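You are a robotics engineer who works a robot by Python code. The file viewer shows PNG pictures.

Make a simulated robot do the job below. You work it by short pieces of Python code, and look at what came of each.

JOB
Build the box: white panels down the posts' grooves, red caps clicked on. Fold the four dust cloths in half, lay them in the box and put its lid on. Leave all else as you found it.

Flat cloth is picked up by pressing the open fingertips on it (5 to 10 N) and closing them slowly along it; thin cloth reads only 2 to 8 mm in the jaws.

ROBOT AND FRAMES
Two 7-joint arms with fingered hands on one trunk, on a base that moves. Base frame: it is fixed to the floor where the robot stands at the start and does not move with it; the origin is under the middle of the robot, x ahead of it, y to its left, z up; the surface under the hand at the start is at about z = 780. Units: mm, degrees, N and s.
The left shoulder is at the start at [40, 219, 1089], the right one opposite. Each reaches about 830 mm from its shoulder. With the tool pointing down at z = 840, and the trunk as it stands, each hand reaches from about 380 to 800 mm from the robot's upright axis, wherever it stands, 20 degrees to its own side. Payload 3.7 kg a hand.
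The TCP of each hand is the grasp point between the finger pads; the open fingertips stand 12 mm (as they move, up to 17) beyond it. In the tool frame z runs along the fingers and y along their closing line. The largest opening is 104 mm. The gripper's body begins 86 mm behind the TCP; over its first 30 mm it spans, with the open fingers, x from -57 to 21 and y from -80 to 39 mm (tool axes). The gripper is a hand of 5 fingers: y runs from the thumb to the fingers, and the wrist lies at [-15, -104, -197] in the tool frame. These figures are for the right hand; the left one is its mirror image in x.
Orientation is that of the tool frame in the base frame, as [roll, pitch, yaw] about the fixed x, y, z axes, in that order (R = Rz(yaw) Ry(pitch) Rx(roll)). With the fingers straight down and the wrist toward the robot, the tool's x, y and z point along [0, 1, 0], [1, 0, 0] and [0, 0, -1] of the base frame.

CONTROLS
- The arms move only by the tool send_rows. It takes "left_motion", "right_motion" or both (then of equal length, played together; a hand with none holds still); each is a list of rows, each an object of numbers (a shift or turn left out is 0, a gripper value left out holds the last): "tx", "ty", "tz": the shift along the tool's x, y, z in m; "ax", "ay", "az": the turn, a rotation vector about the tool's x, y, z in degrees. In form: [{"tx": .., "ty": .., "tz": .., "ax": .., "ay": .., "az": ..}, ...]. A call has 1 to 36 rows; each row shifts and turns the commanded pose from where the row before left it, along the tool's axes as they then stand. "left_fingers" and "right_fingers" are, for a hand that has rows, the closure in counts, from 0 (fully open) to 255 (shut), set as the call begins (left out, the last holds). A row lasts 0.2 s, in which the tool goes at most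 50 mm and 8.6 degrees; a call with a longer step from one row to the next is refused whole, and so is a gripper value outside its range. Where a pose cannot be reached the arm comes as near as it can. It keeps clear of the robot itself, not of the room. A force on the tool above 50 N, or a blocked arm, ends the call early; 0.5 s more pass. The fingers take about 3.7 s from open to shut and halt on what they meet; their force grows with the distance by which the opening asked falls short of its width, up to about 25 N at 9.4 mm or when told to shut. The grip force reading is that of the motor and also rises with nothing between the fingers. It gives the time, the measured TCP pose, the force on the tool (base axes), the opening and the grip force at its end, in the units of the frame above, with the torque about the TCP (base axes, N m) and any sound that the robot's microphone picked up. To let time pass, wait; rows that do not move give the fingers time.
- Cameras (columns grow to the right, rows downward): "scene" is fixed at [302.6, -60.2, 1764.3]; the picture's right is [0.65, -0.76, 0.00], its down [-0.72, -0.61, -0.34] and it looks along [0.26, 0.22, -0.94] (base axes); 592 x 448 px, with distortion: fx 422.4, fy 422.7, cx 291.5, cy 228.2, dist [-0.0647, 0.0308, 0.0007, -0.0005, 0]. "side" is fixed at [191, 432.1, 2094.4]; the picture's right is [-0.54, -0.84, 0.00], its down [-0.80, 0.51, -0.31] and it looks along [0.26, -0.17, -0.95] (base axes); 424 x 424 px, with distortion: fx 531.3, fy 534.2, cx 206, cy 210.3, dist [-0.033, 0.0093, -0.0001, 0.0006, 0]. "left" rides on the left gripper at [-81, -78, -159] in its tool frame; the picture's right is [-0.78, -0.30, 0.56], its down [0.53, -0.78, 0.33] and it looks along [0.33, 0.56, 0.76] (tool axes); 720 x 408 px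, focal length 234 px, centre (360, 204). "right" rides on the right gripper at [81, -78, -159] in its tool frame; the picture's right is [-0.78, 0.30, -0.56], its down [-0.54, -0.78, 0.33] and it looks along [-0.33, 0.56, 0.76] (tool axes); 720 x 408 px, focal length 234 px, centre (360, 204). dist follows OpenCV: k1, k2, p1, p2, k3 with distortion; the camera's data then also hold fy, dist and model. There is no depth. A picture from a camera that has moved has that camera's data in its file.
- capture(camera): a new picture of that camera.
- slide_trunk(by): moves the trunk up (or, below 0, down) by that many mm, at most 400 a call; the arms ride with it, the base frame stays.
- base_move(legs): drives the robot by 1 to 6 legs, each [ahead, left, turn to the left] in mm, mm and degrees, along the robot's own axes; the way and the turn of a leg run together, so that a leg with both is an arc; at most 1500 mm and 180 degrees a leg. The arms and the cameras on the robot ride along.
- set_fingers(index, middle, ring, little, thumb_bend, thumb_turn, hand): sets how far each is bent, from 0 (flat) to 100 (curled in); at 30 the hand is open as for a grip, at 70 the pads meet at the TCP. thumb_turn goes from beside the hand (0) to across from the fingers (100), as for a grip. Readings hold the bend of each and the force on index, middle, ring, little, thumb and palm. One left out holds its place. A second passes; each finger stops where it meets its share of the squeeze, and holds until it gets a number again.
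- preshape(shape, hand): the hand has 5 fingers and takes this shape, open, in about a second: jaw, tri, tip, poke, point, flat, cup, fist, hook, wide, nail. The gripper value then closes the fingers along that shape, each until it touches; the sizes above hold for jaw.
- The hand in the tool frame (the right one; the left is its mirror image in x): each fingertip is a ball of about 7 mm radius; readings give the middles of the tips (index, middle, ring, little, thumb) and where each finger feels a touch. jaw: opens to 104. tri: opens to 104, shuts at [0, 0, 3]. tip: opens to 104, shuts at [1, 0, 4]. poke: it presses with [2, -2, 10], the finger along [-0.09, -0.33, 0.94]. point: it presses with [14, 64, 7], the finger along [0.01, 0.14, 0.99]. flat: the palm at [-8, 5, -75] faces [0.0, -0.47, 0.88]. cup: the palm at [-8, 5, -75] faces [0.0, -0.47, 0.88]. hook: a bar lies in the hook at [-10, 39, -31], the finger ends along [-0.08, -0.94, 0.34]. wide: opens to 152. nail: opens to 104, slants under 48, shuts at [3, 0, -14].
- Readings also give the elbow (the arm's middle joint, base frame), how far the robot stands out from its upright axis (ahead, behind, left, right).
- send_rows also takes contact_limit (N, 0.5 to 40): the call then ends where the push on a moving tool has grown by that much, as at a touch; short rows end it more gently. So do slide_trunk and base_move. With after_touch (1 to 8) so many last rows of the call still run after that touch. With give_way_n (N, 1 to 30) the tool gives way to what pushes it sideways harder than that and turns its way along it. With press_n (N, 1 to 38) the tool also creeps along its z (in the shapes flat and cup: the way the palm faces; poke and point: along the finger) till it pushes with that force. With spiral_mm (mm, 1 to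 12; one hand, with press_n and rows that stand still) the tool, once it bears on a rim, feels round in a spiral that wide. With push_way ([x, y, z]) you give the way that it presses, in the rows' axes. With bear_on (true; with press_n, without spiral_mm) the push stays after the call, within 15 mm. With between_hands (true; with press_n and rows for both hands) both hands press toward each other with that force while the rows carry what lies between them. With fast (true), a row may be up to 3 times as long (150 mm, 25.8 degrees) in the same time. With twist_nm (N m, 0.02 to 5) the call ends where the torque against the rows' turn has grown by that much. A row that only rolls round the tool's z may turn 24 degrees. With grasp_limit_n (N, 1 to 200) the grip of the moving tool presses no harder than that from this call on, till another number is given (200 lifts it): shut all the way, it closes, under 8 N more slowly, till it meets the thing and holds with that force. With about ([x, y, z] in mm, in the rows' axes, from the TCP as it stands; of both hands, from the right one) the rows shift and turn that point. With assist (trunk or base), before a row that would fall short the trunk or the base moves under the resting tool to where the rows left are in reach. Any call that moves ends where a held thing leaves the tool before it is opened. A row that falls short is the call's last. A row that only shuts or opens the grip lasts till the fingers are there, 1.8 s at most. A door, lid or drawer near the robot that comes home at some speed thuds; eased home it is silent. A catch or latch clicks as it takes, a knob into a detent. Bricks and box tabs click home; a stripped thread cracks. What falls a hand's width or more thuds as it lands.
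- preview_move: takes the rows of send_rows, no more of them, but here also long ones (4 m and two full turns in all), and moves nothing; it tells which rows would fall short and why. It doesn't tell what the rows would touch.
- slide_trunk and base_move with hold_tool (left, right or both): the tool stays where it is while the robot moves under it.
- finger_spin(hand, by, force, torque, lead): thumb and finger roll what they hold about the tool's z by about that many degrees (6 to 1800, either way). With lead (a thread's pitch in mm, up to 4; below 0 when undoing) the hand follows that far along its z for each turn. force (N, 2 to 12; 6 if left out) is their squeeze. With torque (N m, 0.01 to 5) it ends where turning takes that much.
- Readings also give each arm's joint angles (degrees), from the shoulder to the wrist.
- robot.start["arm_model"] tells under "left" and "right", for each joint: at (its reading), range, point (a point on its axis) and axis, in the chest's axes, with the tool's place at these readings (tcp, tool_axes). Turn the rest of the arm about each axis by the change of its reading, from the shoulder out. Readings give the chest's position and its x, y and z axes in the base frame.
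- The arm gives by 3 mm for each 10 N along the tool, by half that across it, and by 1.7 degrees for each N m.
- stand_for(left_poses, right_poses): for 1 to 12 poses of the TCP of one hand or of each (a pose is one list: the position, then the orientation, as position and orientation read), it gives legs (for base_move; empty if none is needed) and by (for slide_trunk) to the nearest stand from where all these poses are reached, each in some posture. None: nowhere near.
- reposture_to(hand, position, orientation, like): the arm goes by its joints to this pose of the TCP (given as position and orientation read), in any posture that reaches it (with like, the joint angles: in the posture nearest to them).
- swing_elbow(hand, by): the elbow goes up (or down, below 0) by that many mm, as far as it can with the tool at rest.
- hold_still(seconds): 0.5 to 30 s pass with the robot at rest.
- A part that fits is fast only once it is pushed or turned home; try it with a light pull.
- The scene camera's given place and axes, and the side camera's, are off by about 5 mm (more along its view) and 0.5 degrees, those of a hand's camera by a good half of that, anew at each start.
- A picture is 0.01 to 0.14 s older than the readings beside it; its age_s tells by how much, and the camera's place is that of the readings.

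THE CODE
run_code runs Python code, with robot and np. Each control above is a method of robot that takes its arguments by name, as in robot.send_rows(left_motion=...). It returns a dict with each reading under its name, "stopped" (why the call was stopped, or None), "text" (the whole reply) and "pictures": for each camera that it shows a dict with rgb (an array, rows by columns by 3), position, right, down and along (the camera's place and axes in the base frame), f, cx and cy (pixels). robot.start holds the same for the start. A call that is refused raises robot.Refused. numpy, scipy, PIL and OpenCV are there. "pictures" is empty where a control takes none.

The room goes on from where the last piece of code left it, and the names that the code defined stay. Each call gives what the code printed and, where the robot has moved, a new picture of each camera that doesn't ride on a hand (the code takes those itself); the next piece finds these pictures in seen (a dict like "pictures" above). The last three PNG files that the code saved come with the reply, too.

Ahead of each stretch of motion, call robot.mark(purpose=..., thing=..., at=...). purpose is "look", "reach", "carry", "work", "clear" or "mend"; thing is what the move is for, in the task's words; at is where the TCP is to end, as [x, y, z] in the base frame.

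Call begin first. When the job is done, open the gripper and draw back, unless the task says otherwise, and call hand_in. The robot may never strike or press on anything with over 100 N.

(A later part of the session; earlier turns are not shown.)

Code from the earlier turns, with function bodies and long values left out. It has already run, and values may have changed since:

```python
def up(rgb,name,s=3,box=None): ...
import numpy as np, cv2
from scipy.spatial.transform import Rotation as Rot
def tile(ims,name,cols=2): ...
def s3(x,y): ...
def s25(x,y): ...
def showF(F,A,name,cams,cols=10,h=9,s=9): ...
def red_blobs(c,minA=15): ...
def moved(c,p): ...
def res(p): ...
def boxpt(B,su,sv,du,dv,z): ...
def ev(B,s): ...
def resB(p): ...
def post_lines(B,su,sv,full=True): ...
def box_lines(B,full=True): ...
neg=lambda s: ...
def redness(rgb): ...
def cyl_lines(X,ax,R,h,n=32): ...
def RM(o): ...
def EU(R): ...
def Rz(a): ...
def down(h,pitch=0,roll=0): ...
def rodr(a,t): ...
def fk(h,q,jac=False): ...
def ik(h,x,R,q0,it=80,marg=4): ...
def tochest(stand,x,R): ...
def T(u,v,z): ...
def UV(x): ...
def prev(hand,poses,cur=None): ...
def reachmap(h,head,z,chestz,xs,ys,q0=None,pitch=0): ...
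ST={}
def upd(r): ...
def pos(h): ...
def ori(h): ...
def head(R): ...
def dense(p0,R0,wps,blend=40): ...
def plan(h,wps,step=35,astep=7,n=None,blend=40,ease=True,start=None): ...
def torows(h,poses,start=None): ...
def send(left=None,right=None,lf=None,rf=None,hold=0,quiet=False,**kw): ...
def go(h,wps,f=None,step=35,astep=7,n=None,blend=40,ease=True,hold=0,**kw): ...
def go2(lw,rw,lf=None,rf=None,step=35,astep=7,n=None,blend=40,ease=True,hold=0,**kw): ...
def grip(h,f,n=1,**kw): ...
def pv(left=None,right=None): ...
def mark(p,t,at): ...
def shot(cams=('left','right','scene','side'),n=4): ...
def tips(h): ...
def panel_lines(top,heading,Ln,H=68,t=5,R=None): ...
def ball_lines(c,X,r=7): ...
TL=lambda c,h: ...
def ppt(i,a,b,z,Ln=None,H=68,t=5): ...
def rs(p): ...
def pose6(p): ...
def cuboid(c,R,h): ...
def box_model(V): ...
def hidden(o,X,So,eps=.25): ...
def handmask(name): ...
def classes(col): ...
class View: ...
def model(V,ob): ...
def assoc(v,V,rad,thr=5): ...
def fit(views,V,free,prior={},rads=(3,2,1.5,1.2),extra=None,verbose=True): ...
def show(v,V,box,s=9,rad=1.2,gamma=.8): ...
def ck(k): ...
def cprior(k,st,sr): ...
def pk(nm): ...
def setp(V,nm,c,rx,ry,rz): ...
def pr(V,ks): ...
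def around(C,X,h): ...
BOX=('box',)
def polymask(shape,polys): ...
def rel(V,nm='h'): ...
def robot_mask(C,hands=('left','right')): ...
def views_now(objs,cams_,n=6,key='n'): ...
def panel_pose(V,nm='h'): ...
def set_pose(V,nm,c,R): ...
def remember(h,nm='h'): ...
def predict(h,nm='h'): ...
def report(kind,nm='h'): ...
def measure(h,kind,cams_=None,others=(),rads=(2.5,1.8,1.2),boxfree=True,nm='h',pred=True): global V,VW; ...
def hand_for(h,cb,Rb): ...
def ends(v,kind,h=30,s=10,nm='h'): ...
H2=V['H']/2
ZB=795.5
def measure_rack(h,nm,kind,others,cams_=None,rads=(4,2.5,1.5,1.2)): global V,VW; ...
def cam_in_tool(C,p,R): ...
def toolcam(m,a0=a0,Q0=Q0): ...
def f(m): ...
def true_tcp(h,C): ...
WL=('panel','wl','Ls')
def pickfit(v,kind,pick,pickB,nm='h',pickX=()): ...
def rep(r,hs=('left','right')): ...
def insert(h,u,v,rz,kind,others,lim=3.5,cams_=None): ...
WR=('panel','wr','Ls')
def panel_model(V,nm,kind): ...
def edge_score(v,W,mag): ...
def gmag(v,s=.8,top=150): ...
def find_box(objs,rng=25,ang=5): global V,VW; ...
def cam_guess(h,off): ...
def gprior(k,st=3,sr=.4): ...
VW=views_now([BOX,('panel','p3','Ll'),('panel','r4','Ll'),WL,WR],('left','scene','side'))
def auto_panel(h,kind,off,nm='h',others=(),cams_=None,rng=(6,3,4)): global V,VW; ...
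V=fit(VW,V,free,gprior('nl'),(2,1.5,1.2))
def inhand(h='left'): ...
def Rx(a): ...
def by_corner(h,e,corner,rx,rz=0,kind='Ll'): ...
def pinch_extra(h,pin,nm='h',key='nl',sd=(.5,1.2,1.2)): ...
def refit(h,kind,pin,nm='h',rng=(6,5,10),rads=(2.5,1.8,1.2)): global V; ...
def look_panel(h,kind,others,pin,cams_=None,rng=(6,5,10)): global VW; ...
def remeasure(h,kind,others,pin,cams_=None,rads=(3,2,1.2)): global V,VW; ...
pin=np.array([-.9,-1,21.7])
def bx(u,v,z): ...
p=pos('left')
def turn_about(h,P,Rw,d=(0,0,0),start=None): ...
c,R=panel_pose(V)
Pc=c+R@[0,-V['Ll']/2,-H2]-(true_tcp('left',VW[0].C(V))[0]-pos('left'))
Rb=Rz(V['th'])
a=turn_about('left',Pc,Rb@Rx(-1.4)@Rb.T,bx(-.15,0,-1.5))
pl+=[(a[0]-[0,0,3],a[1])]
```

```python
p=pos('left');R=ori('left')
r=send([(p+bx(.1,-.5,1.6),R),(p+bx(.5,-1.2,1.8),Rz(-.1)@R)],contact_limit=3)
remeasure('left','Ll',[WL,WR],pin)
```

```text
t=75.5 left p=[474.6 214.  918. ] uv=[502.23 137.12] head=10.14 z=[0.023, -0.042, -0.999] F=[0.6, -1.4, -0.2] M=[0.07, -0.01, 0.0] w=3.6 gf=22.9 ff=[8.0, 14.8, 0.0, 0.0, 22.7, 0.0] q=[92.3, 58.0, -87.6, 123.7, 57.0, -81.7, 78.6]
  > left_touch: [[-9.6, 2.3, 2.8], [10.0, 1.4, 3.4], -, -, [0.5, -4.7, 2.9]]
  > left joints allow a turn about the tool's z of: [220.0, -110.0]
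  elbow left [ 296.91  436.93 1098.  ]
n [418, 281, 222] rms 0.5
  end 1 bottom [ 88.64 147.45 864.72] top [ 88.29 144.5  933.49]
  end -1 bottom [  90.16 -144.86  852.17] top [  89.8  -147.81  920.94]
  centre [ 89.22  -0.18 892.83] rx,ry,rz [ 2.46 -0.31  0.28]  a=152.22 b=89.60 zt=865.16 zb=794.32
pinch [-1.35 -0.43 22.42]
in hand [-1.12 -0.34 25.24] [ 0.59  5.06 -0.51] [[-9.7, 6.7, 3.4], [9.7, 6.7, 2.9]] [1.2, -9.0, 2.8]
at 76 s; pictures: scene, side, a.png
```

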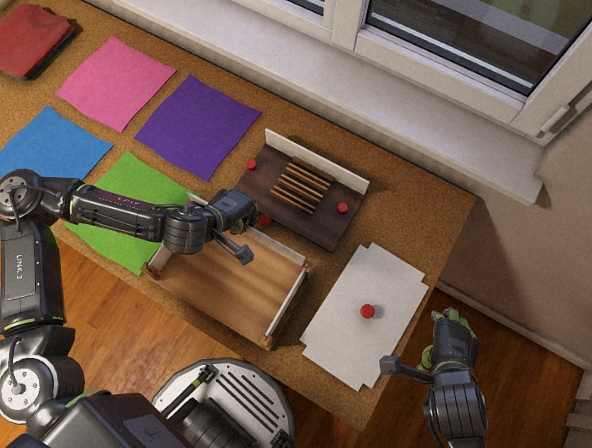

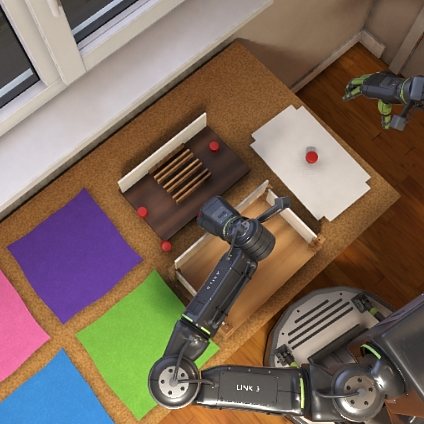

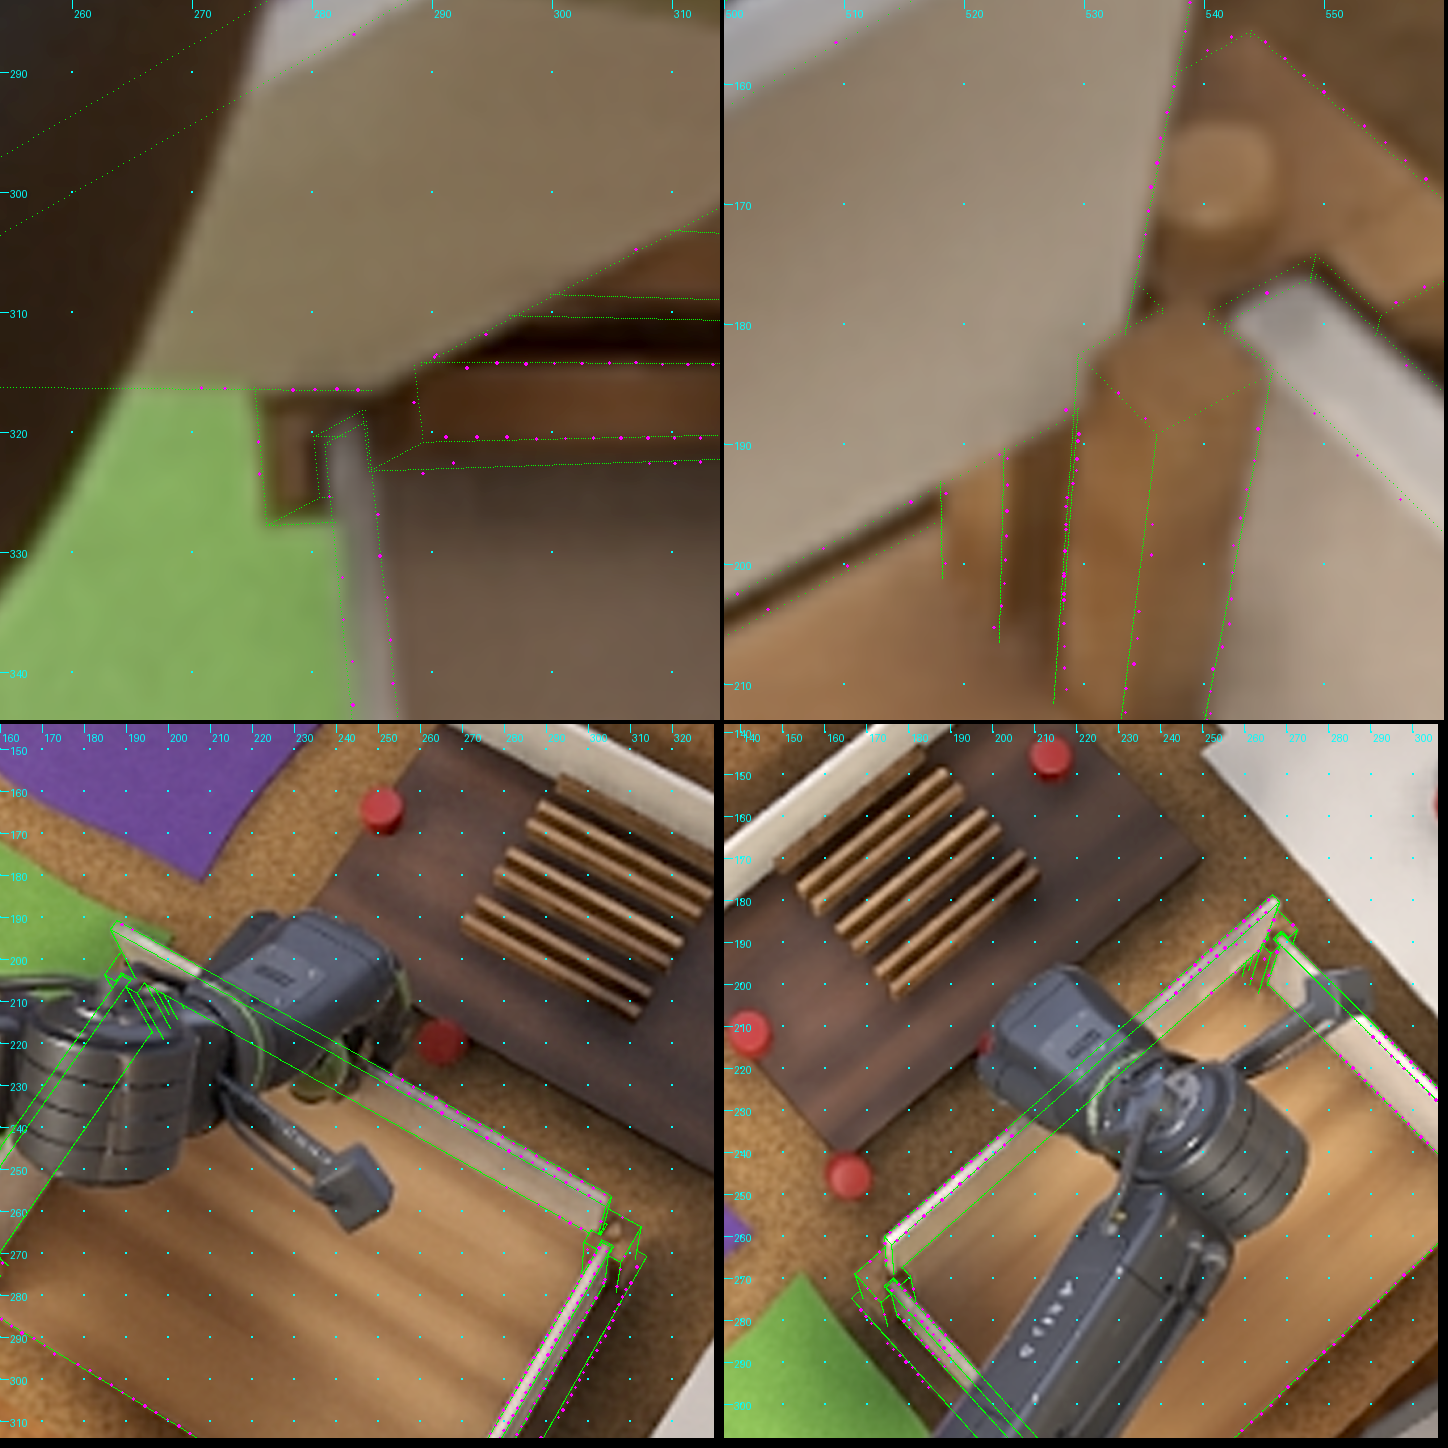

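```python
p=pos('left');R=ori('left')
r=send([(p+bx(.3,-1,1),R),(p+bx(.7,-1.9,1.2),Rz(-.15)@R)],contact_limit=3)
remeasure('left','Ll',[WL,WR],pin)
```

```text
t=76.2 left p=[475.6 212.5 919.1] uv=[502.99 135.48] head=10.04 z=[0.022, -0.044, -0.999] F=[-0.1, 0.4, -0.7] M=[0.07, -0.02, 0.0] w=3.6 gf=22.4 ff=[8.4, 14.6, 0.1, 0.0, 22.7, 0.1] q=[92.4, 57.6, -87.5, 123.5, 57.1, -81.9, 78.7]
  > left_touch: [[-10.2, 2.8, 3.4], [9.6, 2.1, 2.8], -, -, [0.4, -4.2, 2.6]]
  > left joints allow a turn about the tool's z of: [220.0, -110.0]
  elbow left [ 298.55  434.55 1098.  ]
n [445, 285, 217] rms 0.49
  end 1 bottom [ 89.07 145.31 862.59] top [ 89.19 144.04 931.41]
  end -1 bottom [  90.06 -147.22  857.18] top [  90.18 -148.49  926.  ]
  centre [ 89.63  -1.59 894.3 ] rx,ry,rz [1.06 0.1  0.2 ]  a=152.22 b=89.60 zt=865.16 zb=794.32
pinch [-1.11 -1.09 21.98]
in hand [-0.85 -0.6  24.87] [ 0.89  3.76 -0.54] [[-9.7, 6.7, 3.4], [9.7, 6.7, 2.9]] [1.2, -9.0, 2.8]
at 76 s; pictures: scene, side, a.png
```

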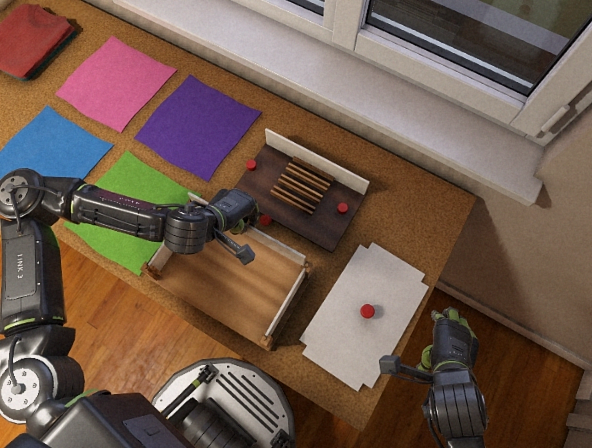

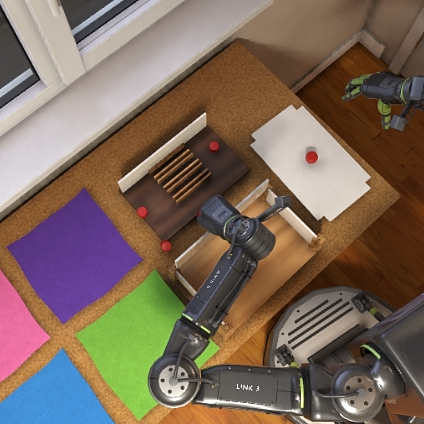

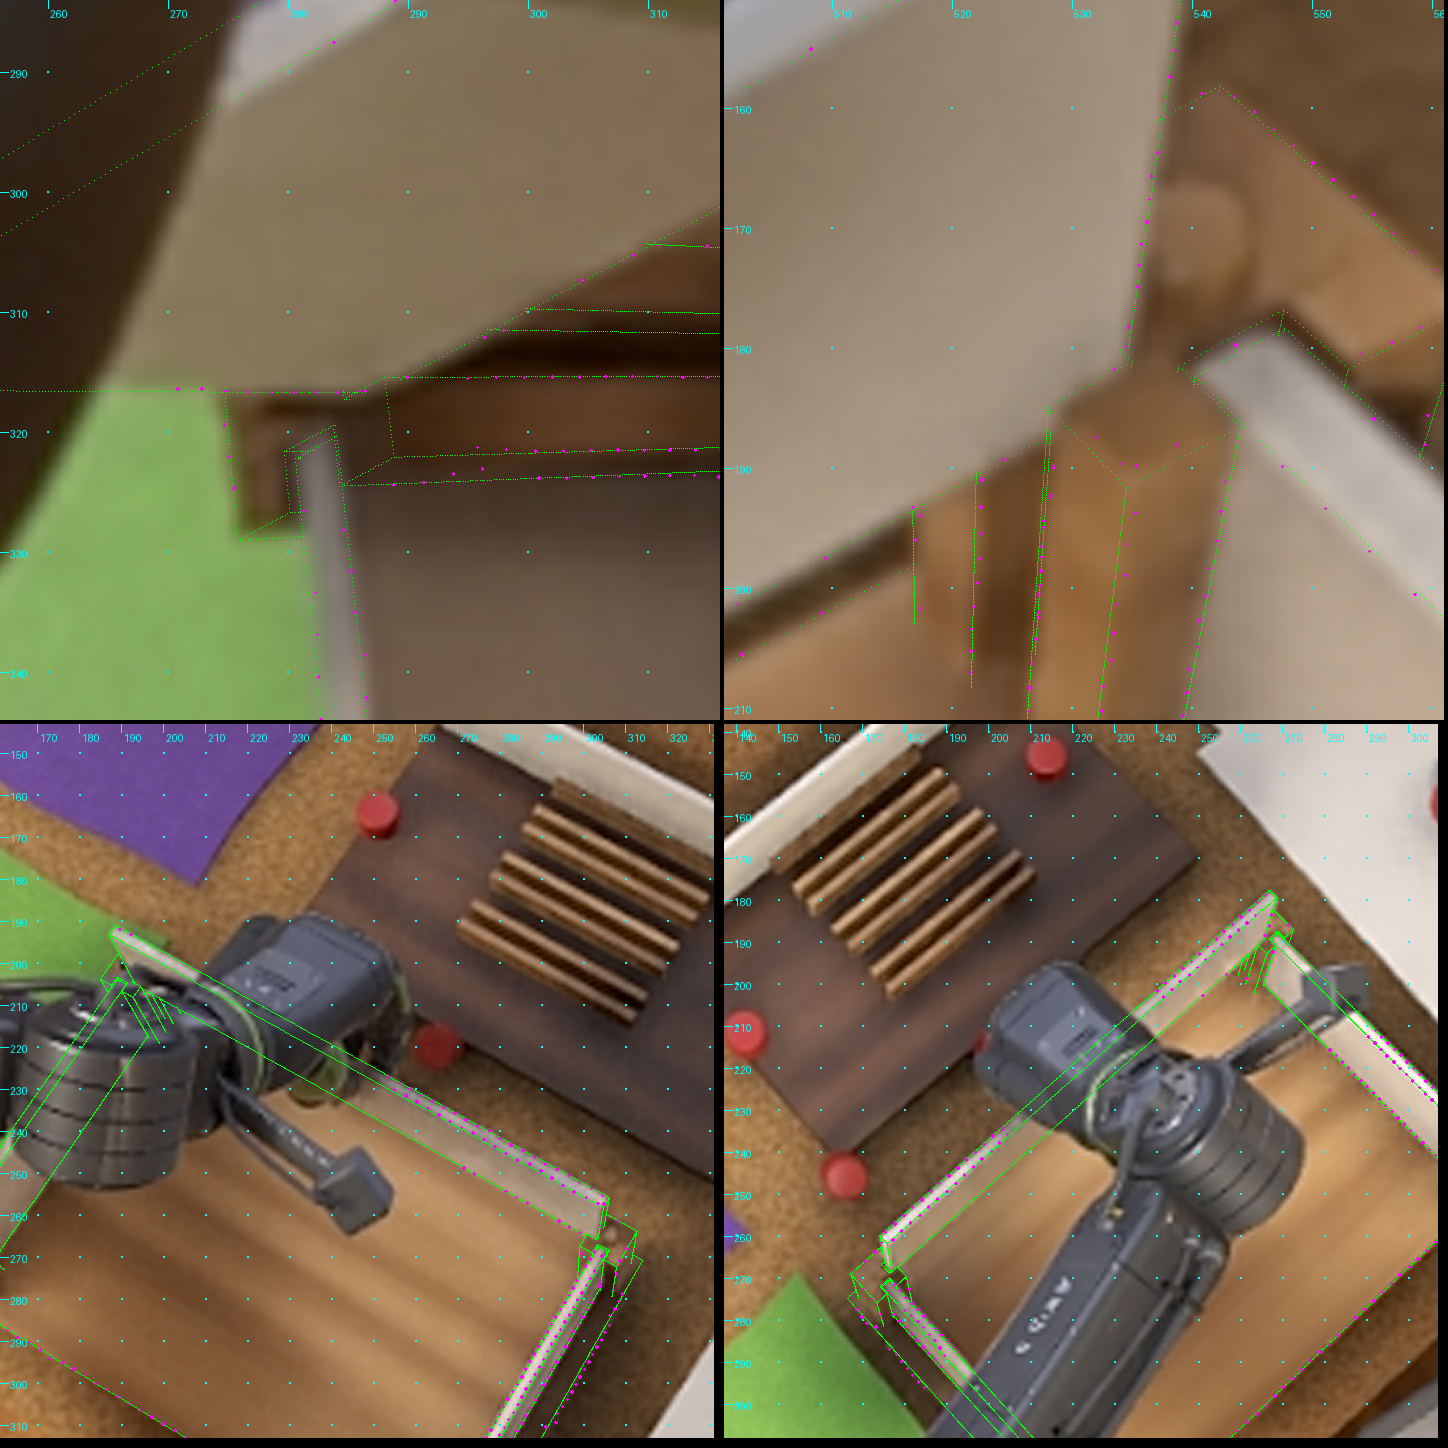

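```python
a=hand_for('left',[V['b'],-.3,V['zt']-14+H2],Rx(.3)); b=hand_for('left',[V['b'],0,ZB-3+H2],Rx(0))
pl=plan('left',[a],step=2.5,ease=False); pl+=plan('left',[b],step=5,ease=False,start=a)
r=send(pl,contact_limit=4)
remeasure('left','Ll',[WL,WR],pin)
```

```text
STOPPED: stopped in row 16 (left hand): the force on the tool changed by as much as was asked; the commanded pose now lies on the row's line, as far along as the tool got
t=80.3 left p=[475.4 214.4 854.2] uv=[503.09 137.39] head=10.16 z=[0.028, -0.048, -0.998] F=[0.2, 0.6, 0.5] M=[-0.01, 0.01, -0.01] w=3.6 gf=22.9 ff=[8.7, 14.5, 0.1, 0.0, 23.0, 0.0] q=[83.5, 58.1, -90.7, 123.3, 46.5, -76.1, 82.3]
  > left_touch: [[-9.9, 2.0, 3.2], [9.3, 1.9, 3.8], -, -, [0.6, -3.5, 3.7]]
  > left joints allow a turn about the tool's z of: [230.0, -100.0]
  > stopped in row 16 (left hand): the force on the tool changed by as much as was asked; the commanded pose now lies on the row's line, as far along as the tool got
  elbow left [ 295.16  437.41 1068.  ]
n [311, 278, 238] rms 0.56
  end 1 bottom [ 89.04 146.21 797.13] top [ 88.91 145.17 865.96]
  end -1 bottom [  91.29 -146.33  792.7 ] top [  91.16 -147.37  861.53]
  centre [ 90.1   -0.58 829.33] rx,ry,rz [ 0.87 -0.11  0.44]  a=152.22 b=89.60 zt=865.16 zb=794.32
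pinch [-0.89 -1.   21.54]
in hand [-1.6  -0.41 24.99] [ 0.97  3.87 -0.67] [[-9.7, 6.7, 3.4], [9.7, 6.7, 2.9]] [1.2, -9.0, 2.8]
at 80 s; pictures: scene, side, a.png
```

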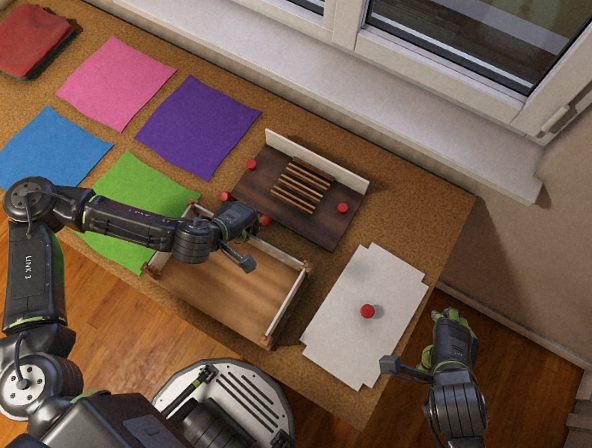

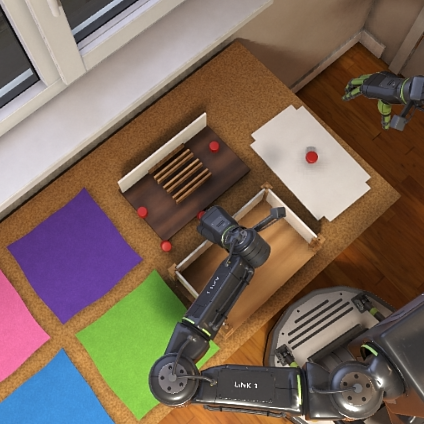

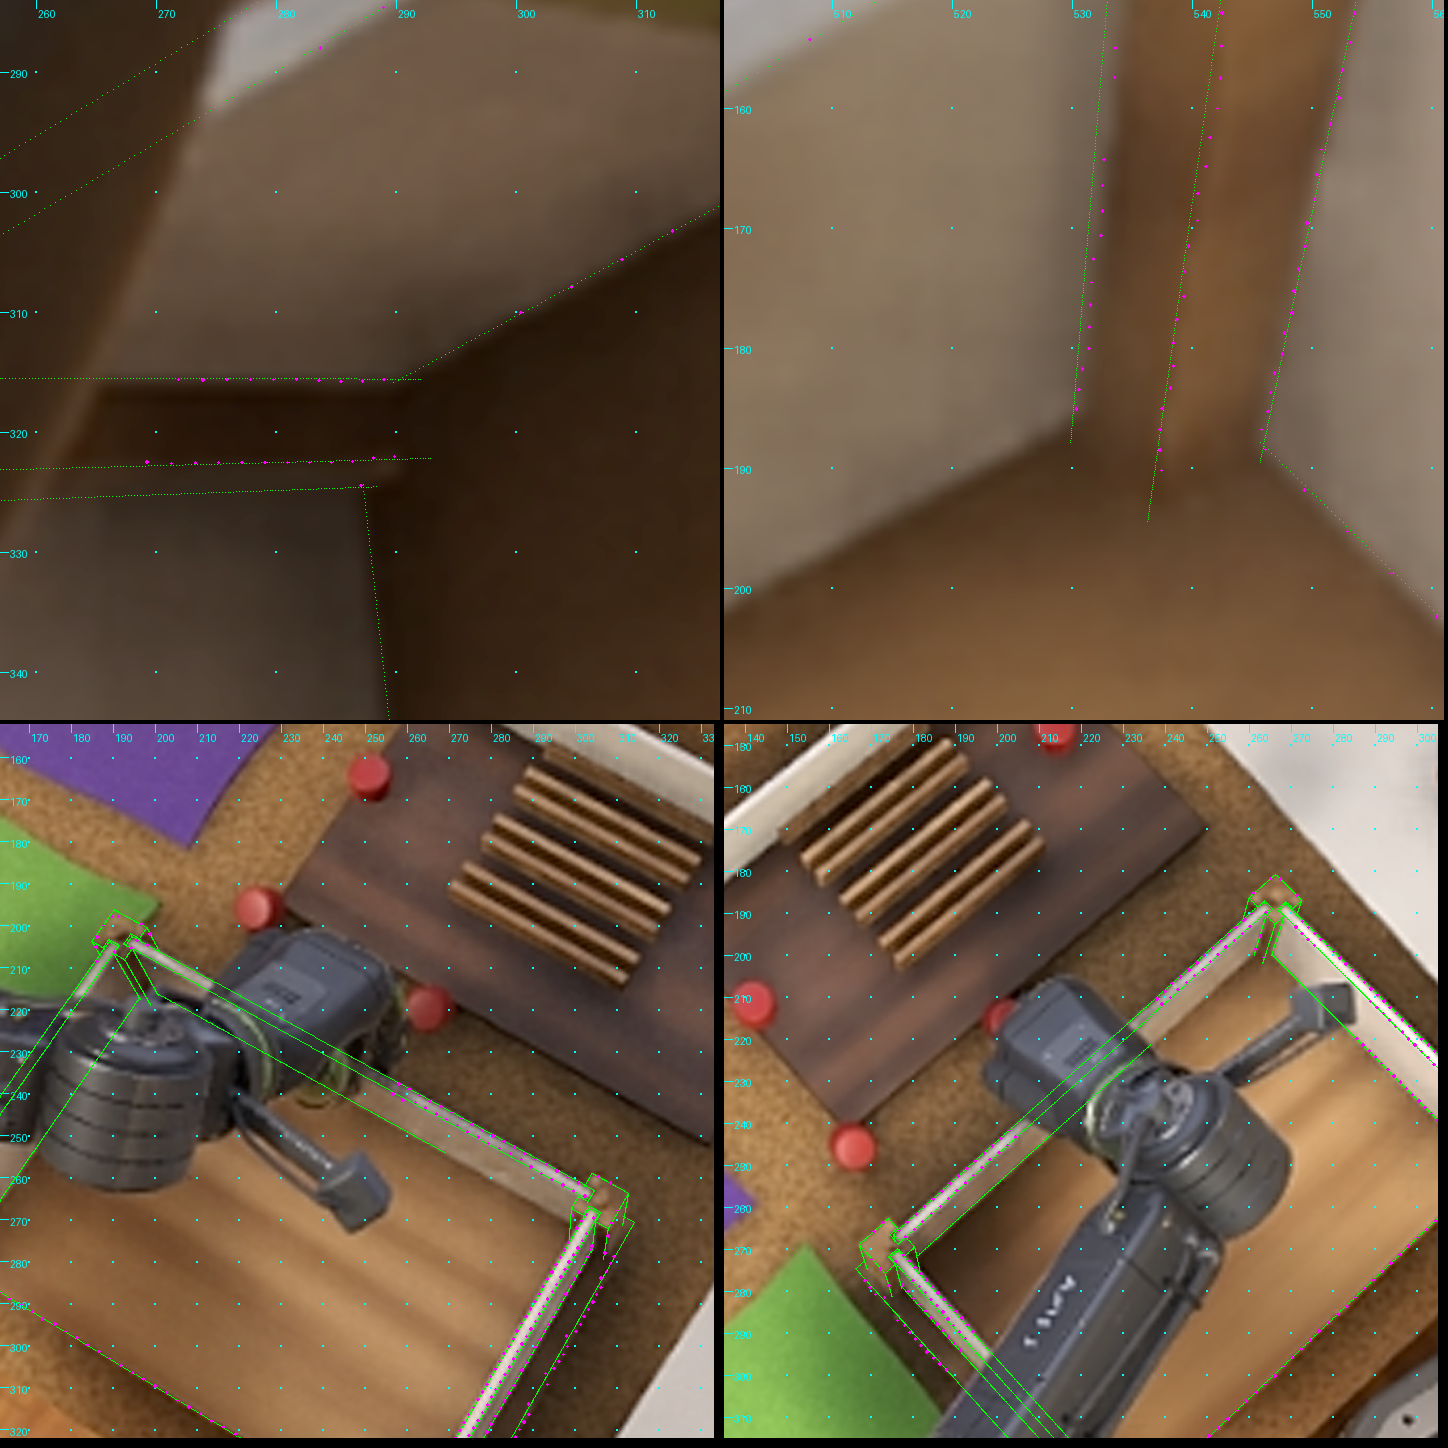

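```python
WF=('panel','wf','Ll')
p=pos('left')
mark('clear','first long white panel',p+[0,0,45])
r=grip('left',185,quiet=True); print(ST['left_width'],ST['left_finger forces'],ST['left_force'],ST['left_fingertips'])
offL=T(2.0,-4.2,1.5)
hov=T(762,105.4,880)-offL
lp=plan('left',[(p+[0,0,52],None),(hov+[-30,-5,22],down(9.46)),(hov,None)],step=35,blend=[22,15]); pv(lp+[(hov-[0,0,36],down(9.46)),(hov+[0,0,65],down(9.46))])
```

```text
29.7 [0.0, 0.0, 0.0, 0.1, 0.0, 0.0] [-0.1, -0.1, -0.3] [[-9.1, 20.4, 4.1], [8.8, 20.8, 3.7], [24.7, -7.8, -55.6], [35.8, -7.7, -61.7], [-0.2, -23.0, 3.1]]
every row is in reach
at 82 s; pictures: scene, side
```

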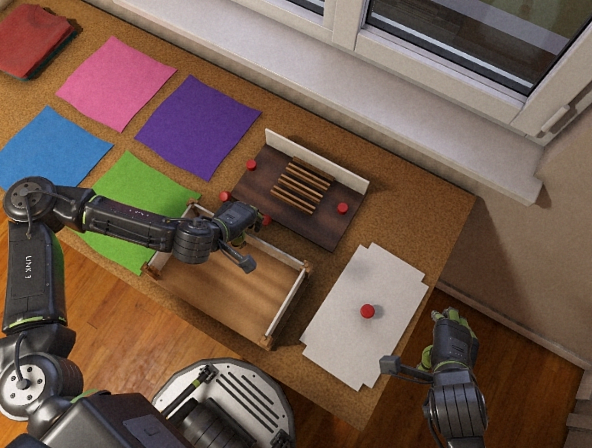

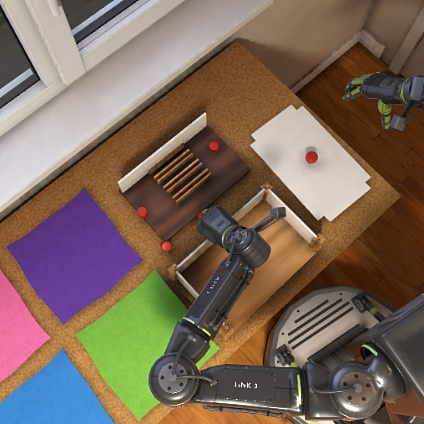

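```python
mark('reach','last long white panel',T(762,105,843))
r=send(lp)
set_pose(V,'p4',T(762.5,105,821.4),Rz(9.46)@Rot.from_euler('y',1,degrees=True).as_matrix())
cam_guess('left',offL)
VW=views_now([BOX,('panel','p4','Ll'),WL,WR,WF],('left','scene','side'))
pri=gprior('nl',1.5,.25); pri.update({'p4rx':(0,.1),'p4z':(821.4,.3),'p4rz':(9.46,.7),'p4ry':(0,5)})
V=fit(VW,V,pk('p4')+ck('nl')+['cx','cy','th','wf_dz','wl_dz','wr_dz'],pri,(4,3,2,1.2)); pr(V,pk('p4')+['cx','cy','th','wf_dz','wl_dz','wr_dz'])
for k in('wf_dz','wl_dz','wr_dz'): V[k]=0.
c,R=panel_pose(V,'p4'); print('top',UV(c+R@[0,0,H2]),'true tcp',UV(true_tcp('left',VW[0].C(V))[0]),'told',UV(pos('left')))
show(VW[0],V,(250,60,560,340),4.5).save('a.png')
```

```text
t=84.4 left p=[733.6 225.9 877.8] uv=[759.91 108.36] head=9.20 z=[-0.006, -0.008, -1.0] F=[-0.2, 0.0, -0.2] M=[0.0, -0.04, 0.02] w=29.7 gf=0.0 ff=[0.1, 0.0, 0.0, 0.0, 0.1, 0.0] q=[87.0, 20.0, -84.5, 40.4, 65.1, -59.1, 34.9]
  > left joints allow a turn about the tool's z of: [30.0, -30.0]
  elbow left [ 389.09  251.23 1075.9 ]
n [110, 347, 320] rms 0.34
p4x=736.07±0.19  p4y=223.17±0.34  p4z=821.37±0.29  p4rx=0.03±0.09  p4ry=-0.03±0.18  p4rz=9.51±0.08  cx=387.26±0.12  cy=196.17±0.10  th=10.43±0.04  wf_dz=0.93±0.75  wl_dz=11.16±1.90  wr_dz=0.62±0.47
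top [761.9  105.26 855.79] true tcp [762.23 104.28 880.07] told [759.91 108.36 877.8 ]
at 84 s; pictures: scene, side, a.png
```

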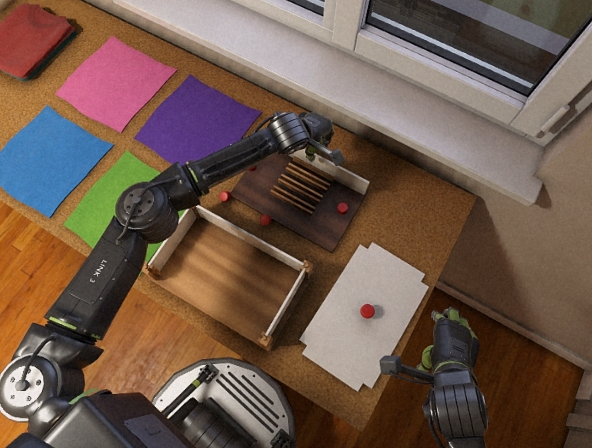

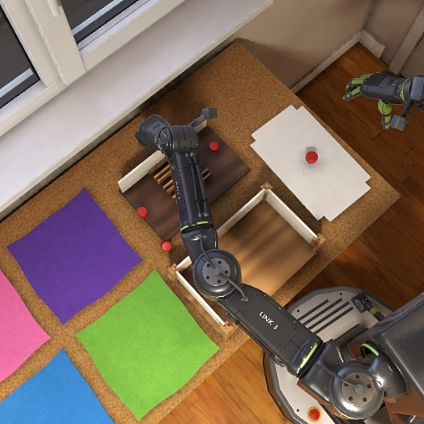

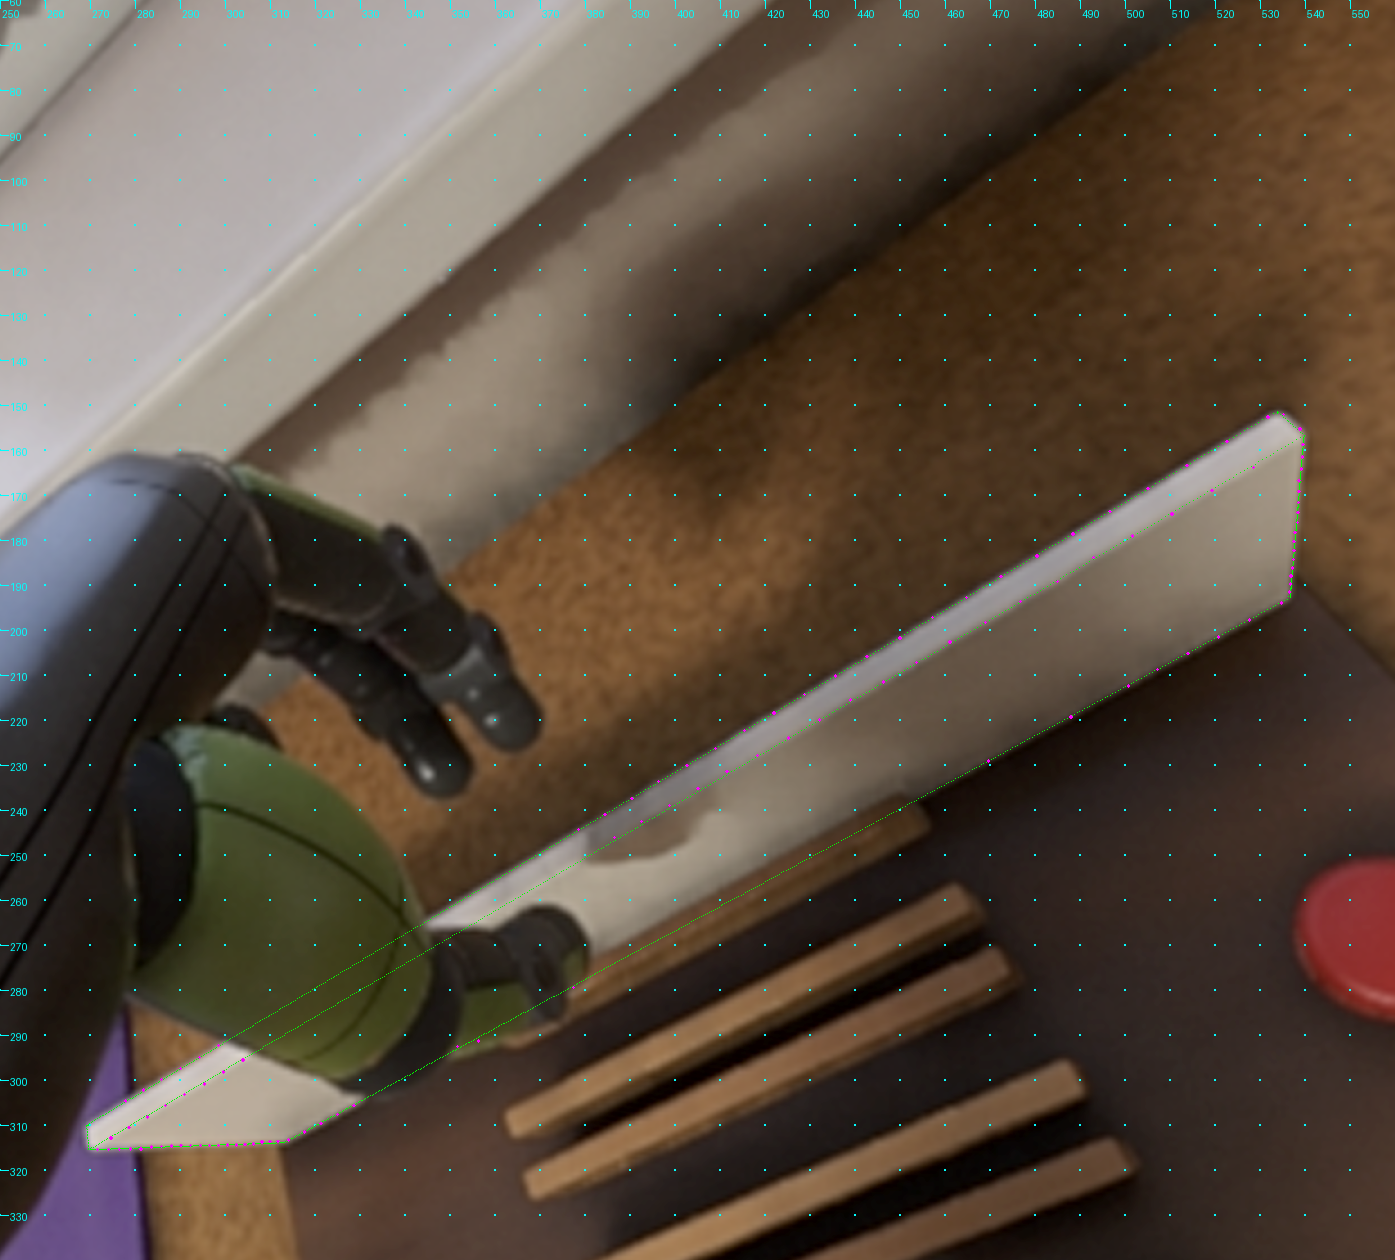

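```python
offL=T(2.3,-4.1,1.8)
r=go('left',[(T(762.8,105.6,844)-offL,down(9.5))],step=5,ease=False,contact_limit=3)
if not r['stopped']:
    r=grip('left',255); print(ST['left_fingertips'])
    r=upd(robot.set_fingers(ring=97,little=97,hand='left')); rep(r,('left',)); print(ST['left_fingertips'])
print(robot.stand_for(left_poses=[list(T(323,131,850))+list(EU(down(10.4))),list(T(323,131,945))+list(EU(down(10.4)))])['text'])
```

```text
t=87.1 left p=[733.8 228.1 843. ] uv=[760.45 110.5 ] head=9.60 z=[0.003, 0.004, -1.0] F=[0.3, 0.1, 0.0] M=[-0.01, 0.03, -0.01] w=29.7 gf=0.1 ff=[0.0, 0.0, 0.0, 0.0, 0.1, 0.0] q=[83.7, 19.7, -84.9, 40.0, 62.4, -55.8, 36.8]
  > left joints allow a turn about the tool's z of: [30.0, -30.0]
  elbow left [ 387.69  249.42 1058.1 ]
t=89.8 left p=[734.1 228.1 842.8] uv=[760.74 110.45] head=9.60 z=[0.005, 0.004, -1.0] F=[0.3, 0.0, -0.1] M=[0.06, -0.07, 0.06] w=0.0 gf=24.8 ff=[13.3, 11.7, 0.1, 0.0, 23.8, 0.0] q=[83.6, 19.7, -84.9, 40.0, 62.4, -55.7, 36.9]
  > left_mean force: [0.18, -0.06, -0.13]
  > left_touch: [[-7.1, 1.4, 3.5], [5.7, 1.3, 3.5], -, -, [0.1, -5.2, 3.5]]
  > right_mean force: [-0.02, 0.09, -0.07]
  > left joints allow a turn about the tool's z of: [30.0, -30.0]
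  elbow left [ 387.69  249.42 1058.1 ]
[[-6.3, 4.7, 4.0], [6.2, 4.9, 2.5], [24.9, -6.2, -65.7], [36.9, -5.2, -70.0], [-1.1, -10.0, 2.9]]
t=91.1 left p=[734.3 227.3 842.5] uv=[760.82 109.63] head=9.50 z=[0.003, 0.004, -1.0] F=[0.3, -0.1, -0.4] M=[-0.01, -0.03, 0.01] w=0.7 gf=25.5 ff=[13.6, 13.0, 0.1, 0.0, 23.6, 0.1] q=[83.6, 19.6, -84.9, 39.8, 62.4, -55.7, 36.8]
  > left_mean force: [0.13, -0.14, -0.23]
  > left_touch: [[-4.9, 1.9, 3.5], [6.3, 2.9, 2.7], -, -, [-0.2, -4.4, 3.2]]
  > right_mean force: [-0.02, 0.11, -0.06]
  elbow left [ 387.69  249.42 1058.1 ]
[[-4.9, 5.0, 3.7], [6.2, 4.9, 2.5], [25.1, -11.9, -57.6], [34.3, -11.2, -64.2], [0.2, -10.2, 2.1]]
legs: [[-75.0, 0.0, 0.0]]
by: 0.0
at 91 s; pictures: scene, side
```

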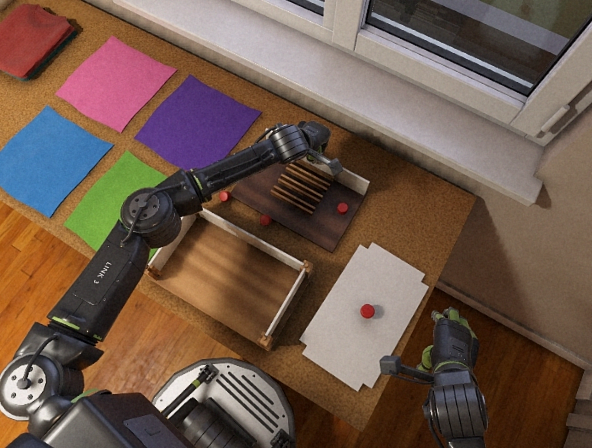

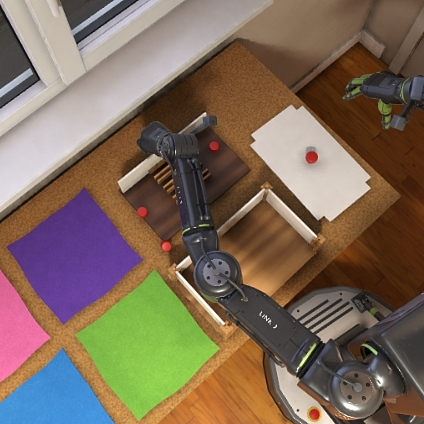

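```python
p=pos('left')
pl=plan('left',[(p+[0,0,22],None)],step=6,ease=False)
pl+=plan('left',[(np.r_[p[:2]-[10,2],958],None),(np.array([353,2,955.]),down(0.2))],step=32,blend=[24],start=pl[-1])
pv(pl+[(np.array([353,2,850.]),down(0.2))])
def legs_to(u,v,hd):
    x,y,h=ST['robot x, y, heading']; D=T(u,v,0)-[x,y,0]; d=hd-h; L=Rz(-(h+d/2))@D/np.sinc(d/360)
    return [[round(float(L[0]),1),round(float(L[1]),1),round(float(d),2)]]
print(legs_to(-30,133,10.4))
```

```text
every row is in reach
[[-39.4, 133.9, 10.2]]
at 91 s; pictures: scene, side
```

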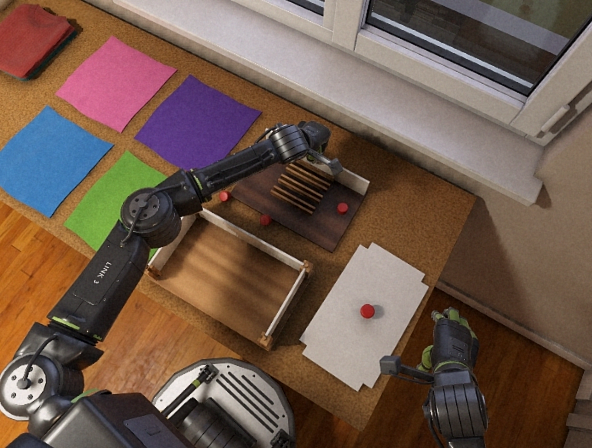

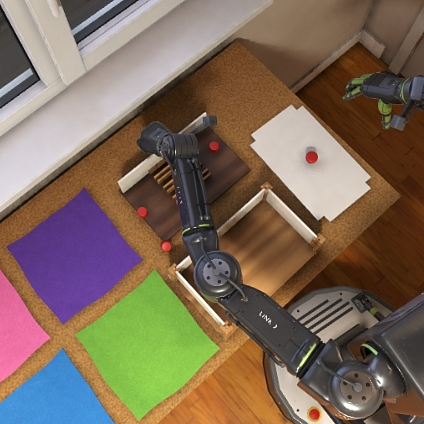

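```python
mark('carry','last long white panel',T(323.5,131,853))
r=send(pl)
if not r['stopped']:
    r=upd(robot.base_move(legs=legs_to(-30,122,10.4))); rep(r); print(ST['robot x, y, heading'],ST['chest position'],ST['left_fingertips'])
I=shot(('left','right')); up(I['left']['rgb'],'left.png',2); up(I['right']['rgb'],'right.png',2)
```

```text
t=96.0 left p=[352.6   2.3 954.8] uv=[348.62 -52.89] head=0.60 z=[0.004, -0.003, -1.0] F=[0.4, 0.1, -0.8] M=[0.0, 0.03, 0.0] w=0.7 gf=25.2 ff=[13.6, 12.7, 0.0, 0.1, 23.5, 0.1] q=[106.3, 17.7, -89.2, 130.1, 70.9, -98.5, 111.5]
  > left_touch: [[-5.2, 2.1, 4.1], [6.5, 1.5, 3.3], -, -, [-0.3, -5.2, 3.2]]
  > left joints allow a turn about the tool's z of: [260.0, -100.0]
  elbow left [ 378.23  240.8  1176.  ]
t=97.8 left p=[296.9 181.2 955. ] uv=[321.59 132.52] head=10.60 z=[0.002, -0.003, -1.0] F=[0.4, 0.0, -1.0] M=[0.01, 0.02, 0.0] w=0.7 gf=25.2 ff=[13.7, 12.8, 0.0, 0.0, 23.5, 0.0] q=[106.2, 17.7, -89.1, 130.1, 71.0, -98.6, 111.4]
t=97.8 right p=[492.5 -13.5 961.6] uv=[484.32 -90.38] head=24.90 z=[-0.003, 0.002, -1.0] F=[-0.1, 0.0, -0.1] M=[0.0, -0.02, 0.01] w=103.6 gf=0.1 ff=[0.1, 0.0, 0.0, 0.0, 0.0, 0.0] q=[80.9, 56.7, -64.7, 110.4, -110.7, 78.5, -143.3]
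  > left_touch: [[-5.2, 1.7, 3.5], [6.0, 1.9, 2.7], -, -, [-0.2, -5.1, 2.6]]
  elbow left [ 299.29  426.43 1175.1 ]
  elbow right [ 207.46 -345.81 1068.  ]
[-46.8, 115.1, 10.2] [-47.8, 116.8, 1088.5] [[-4.9, 5.0, 3.7], [6.2, 4.9, 2.5], [25.1, -11.9, -57.6], [34.3, -11.2, -64.2], [0.2, -10.2, 2.1]]
at 98 s; pictures: scene, side, left.png, right.png
```

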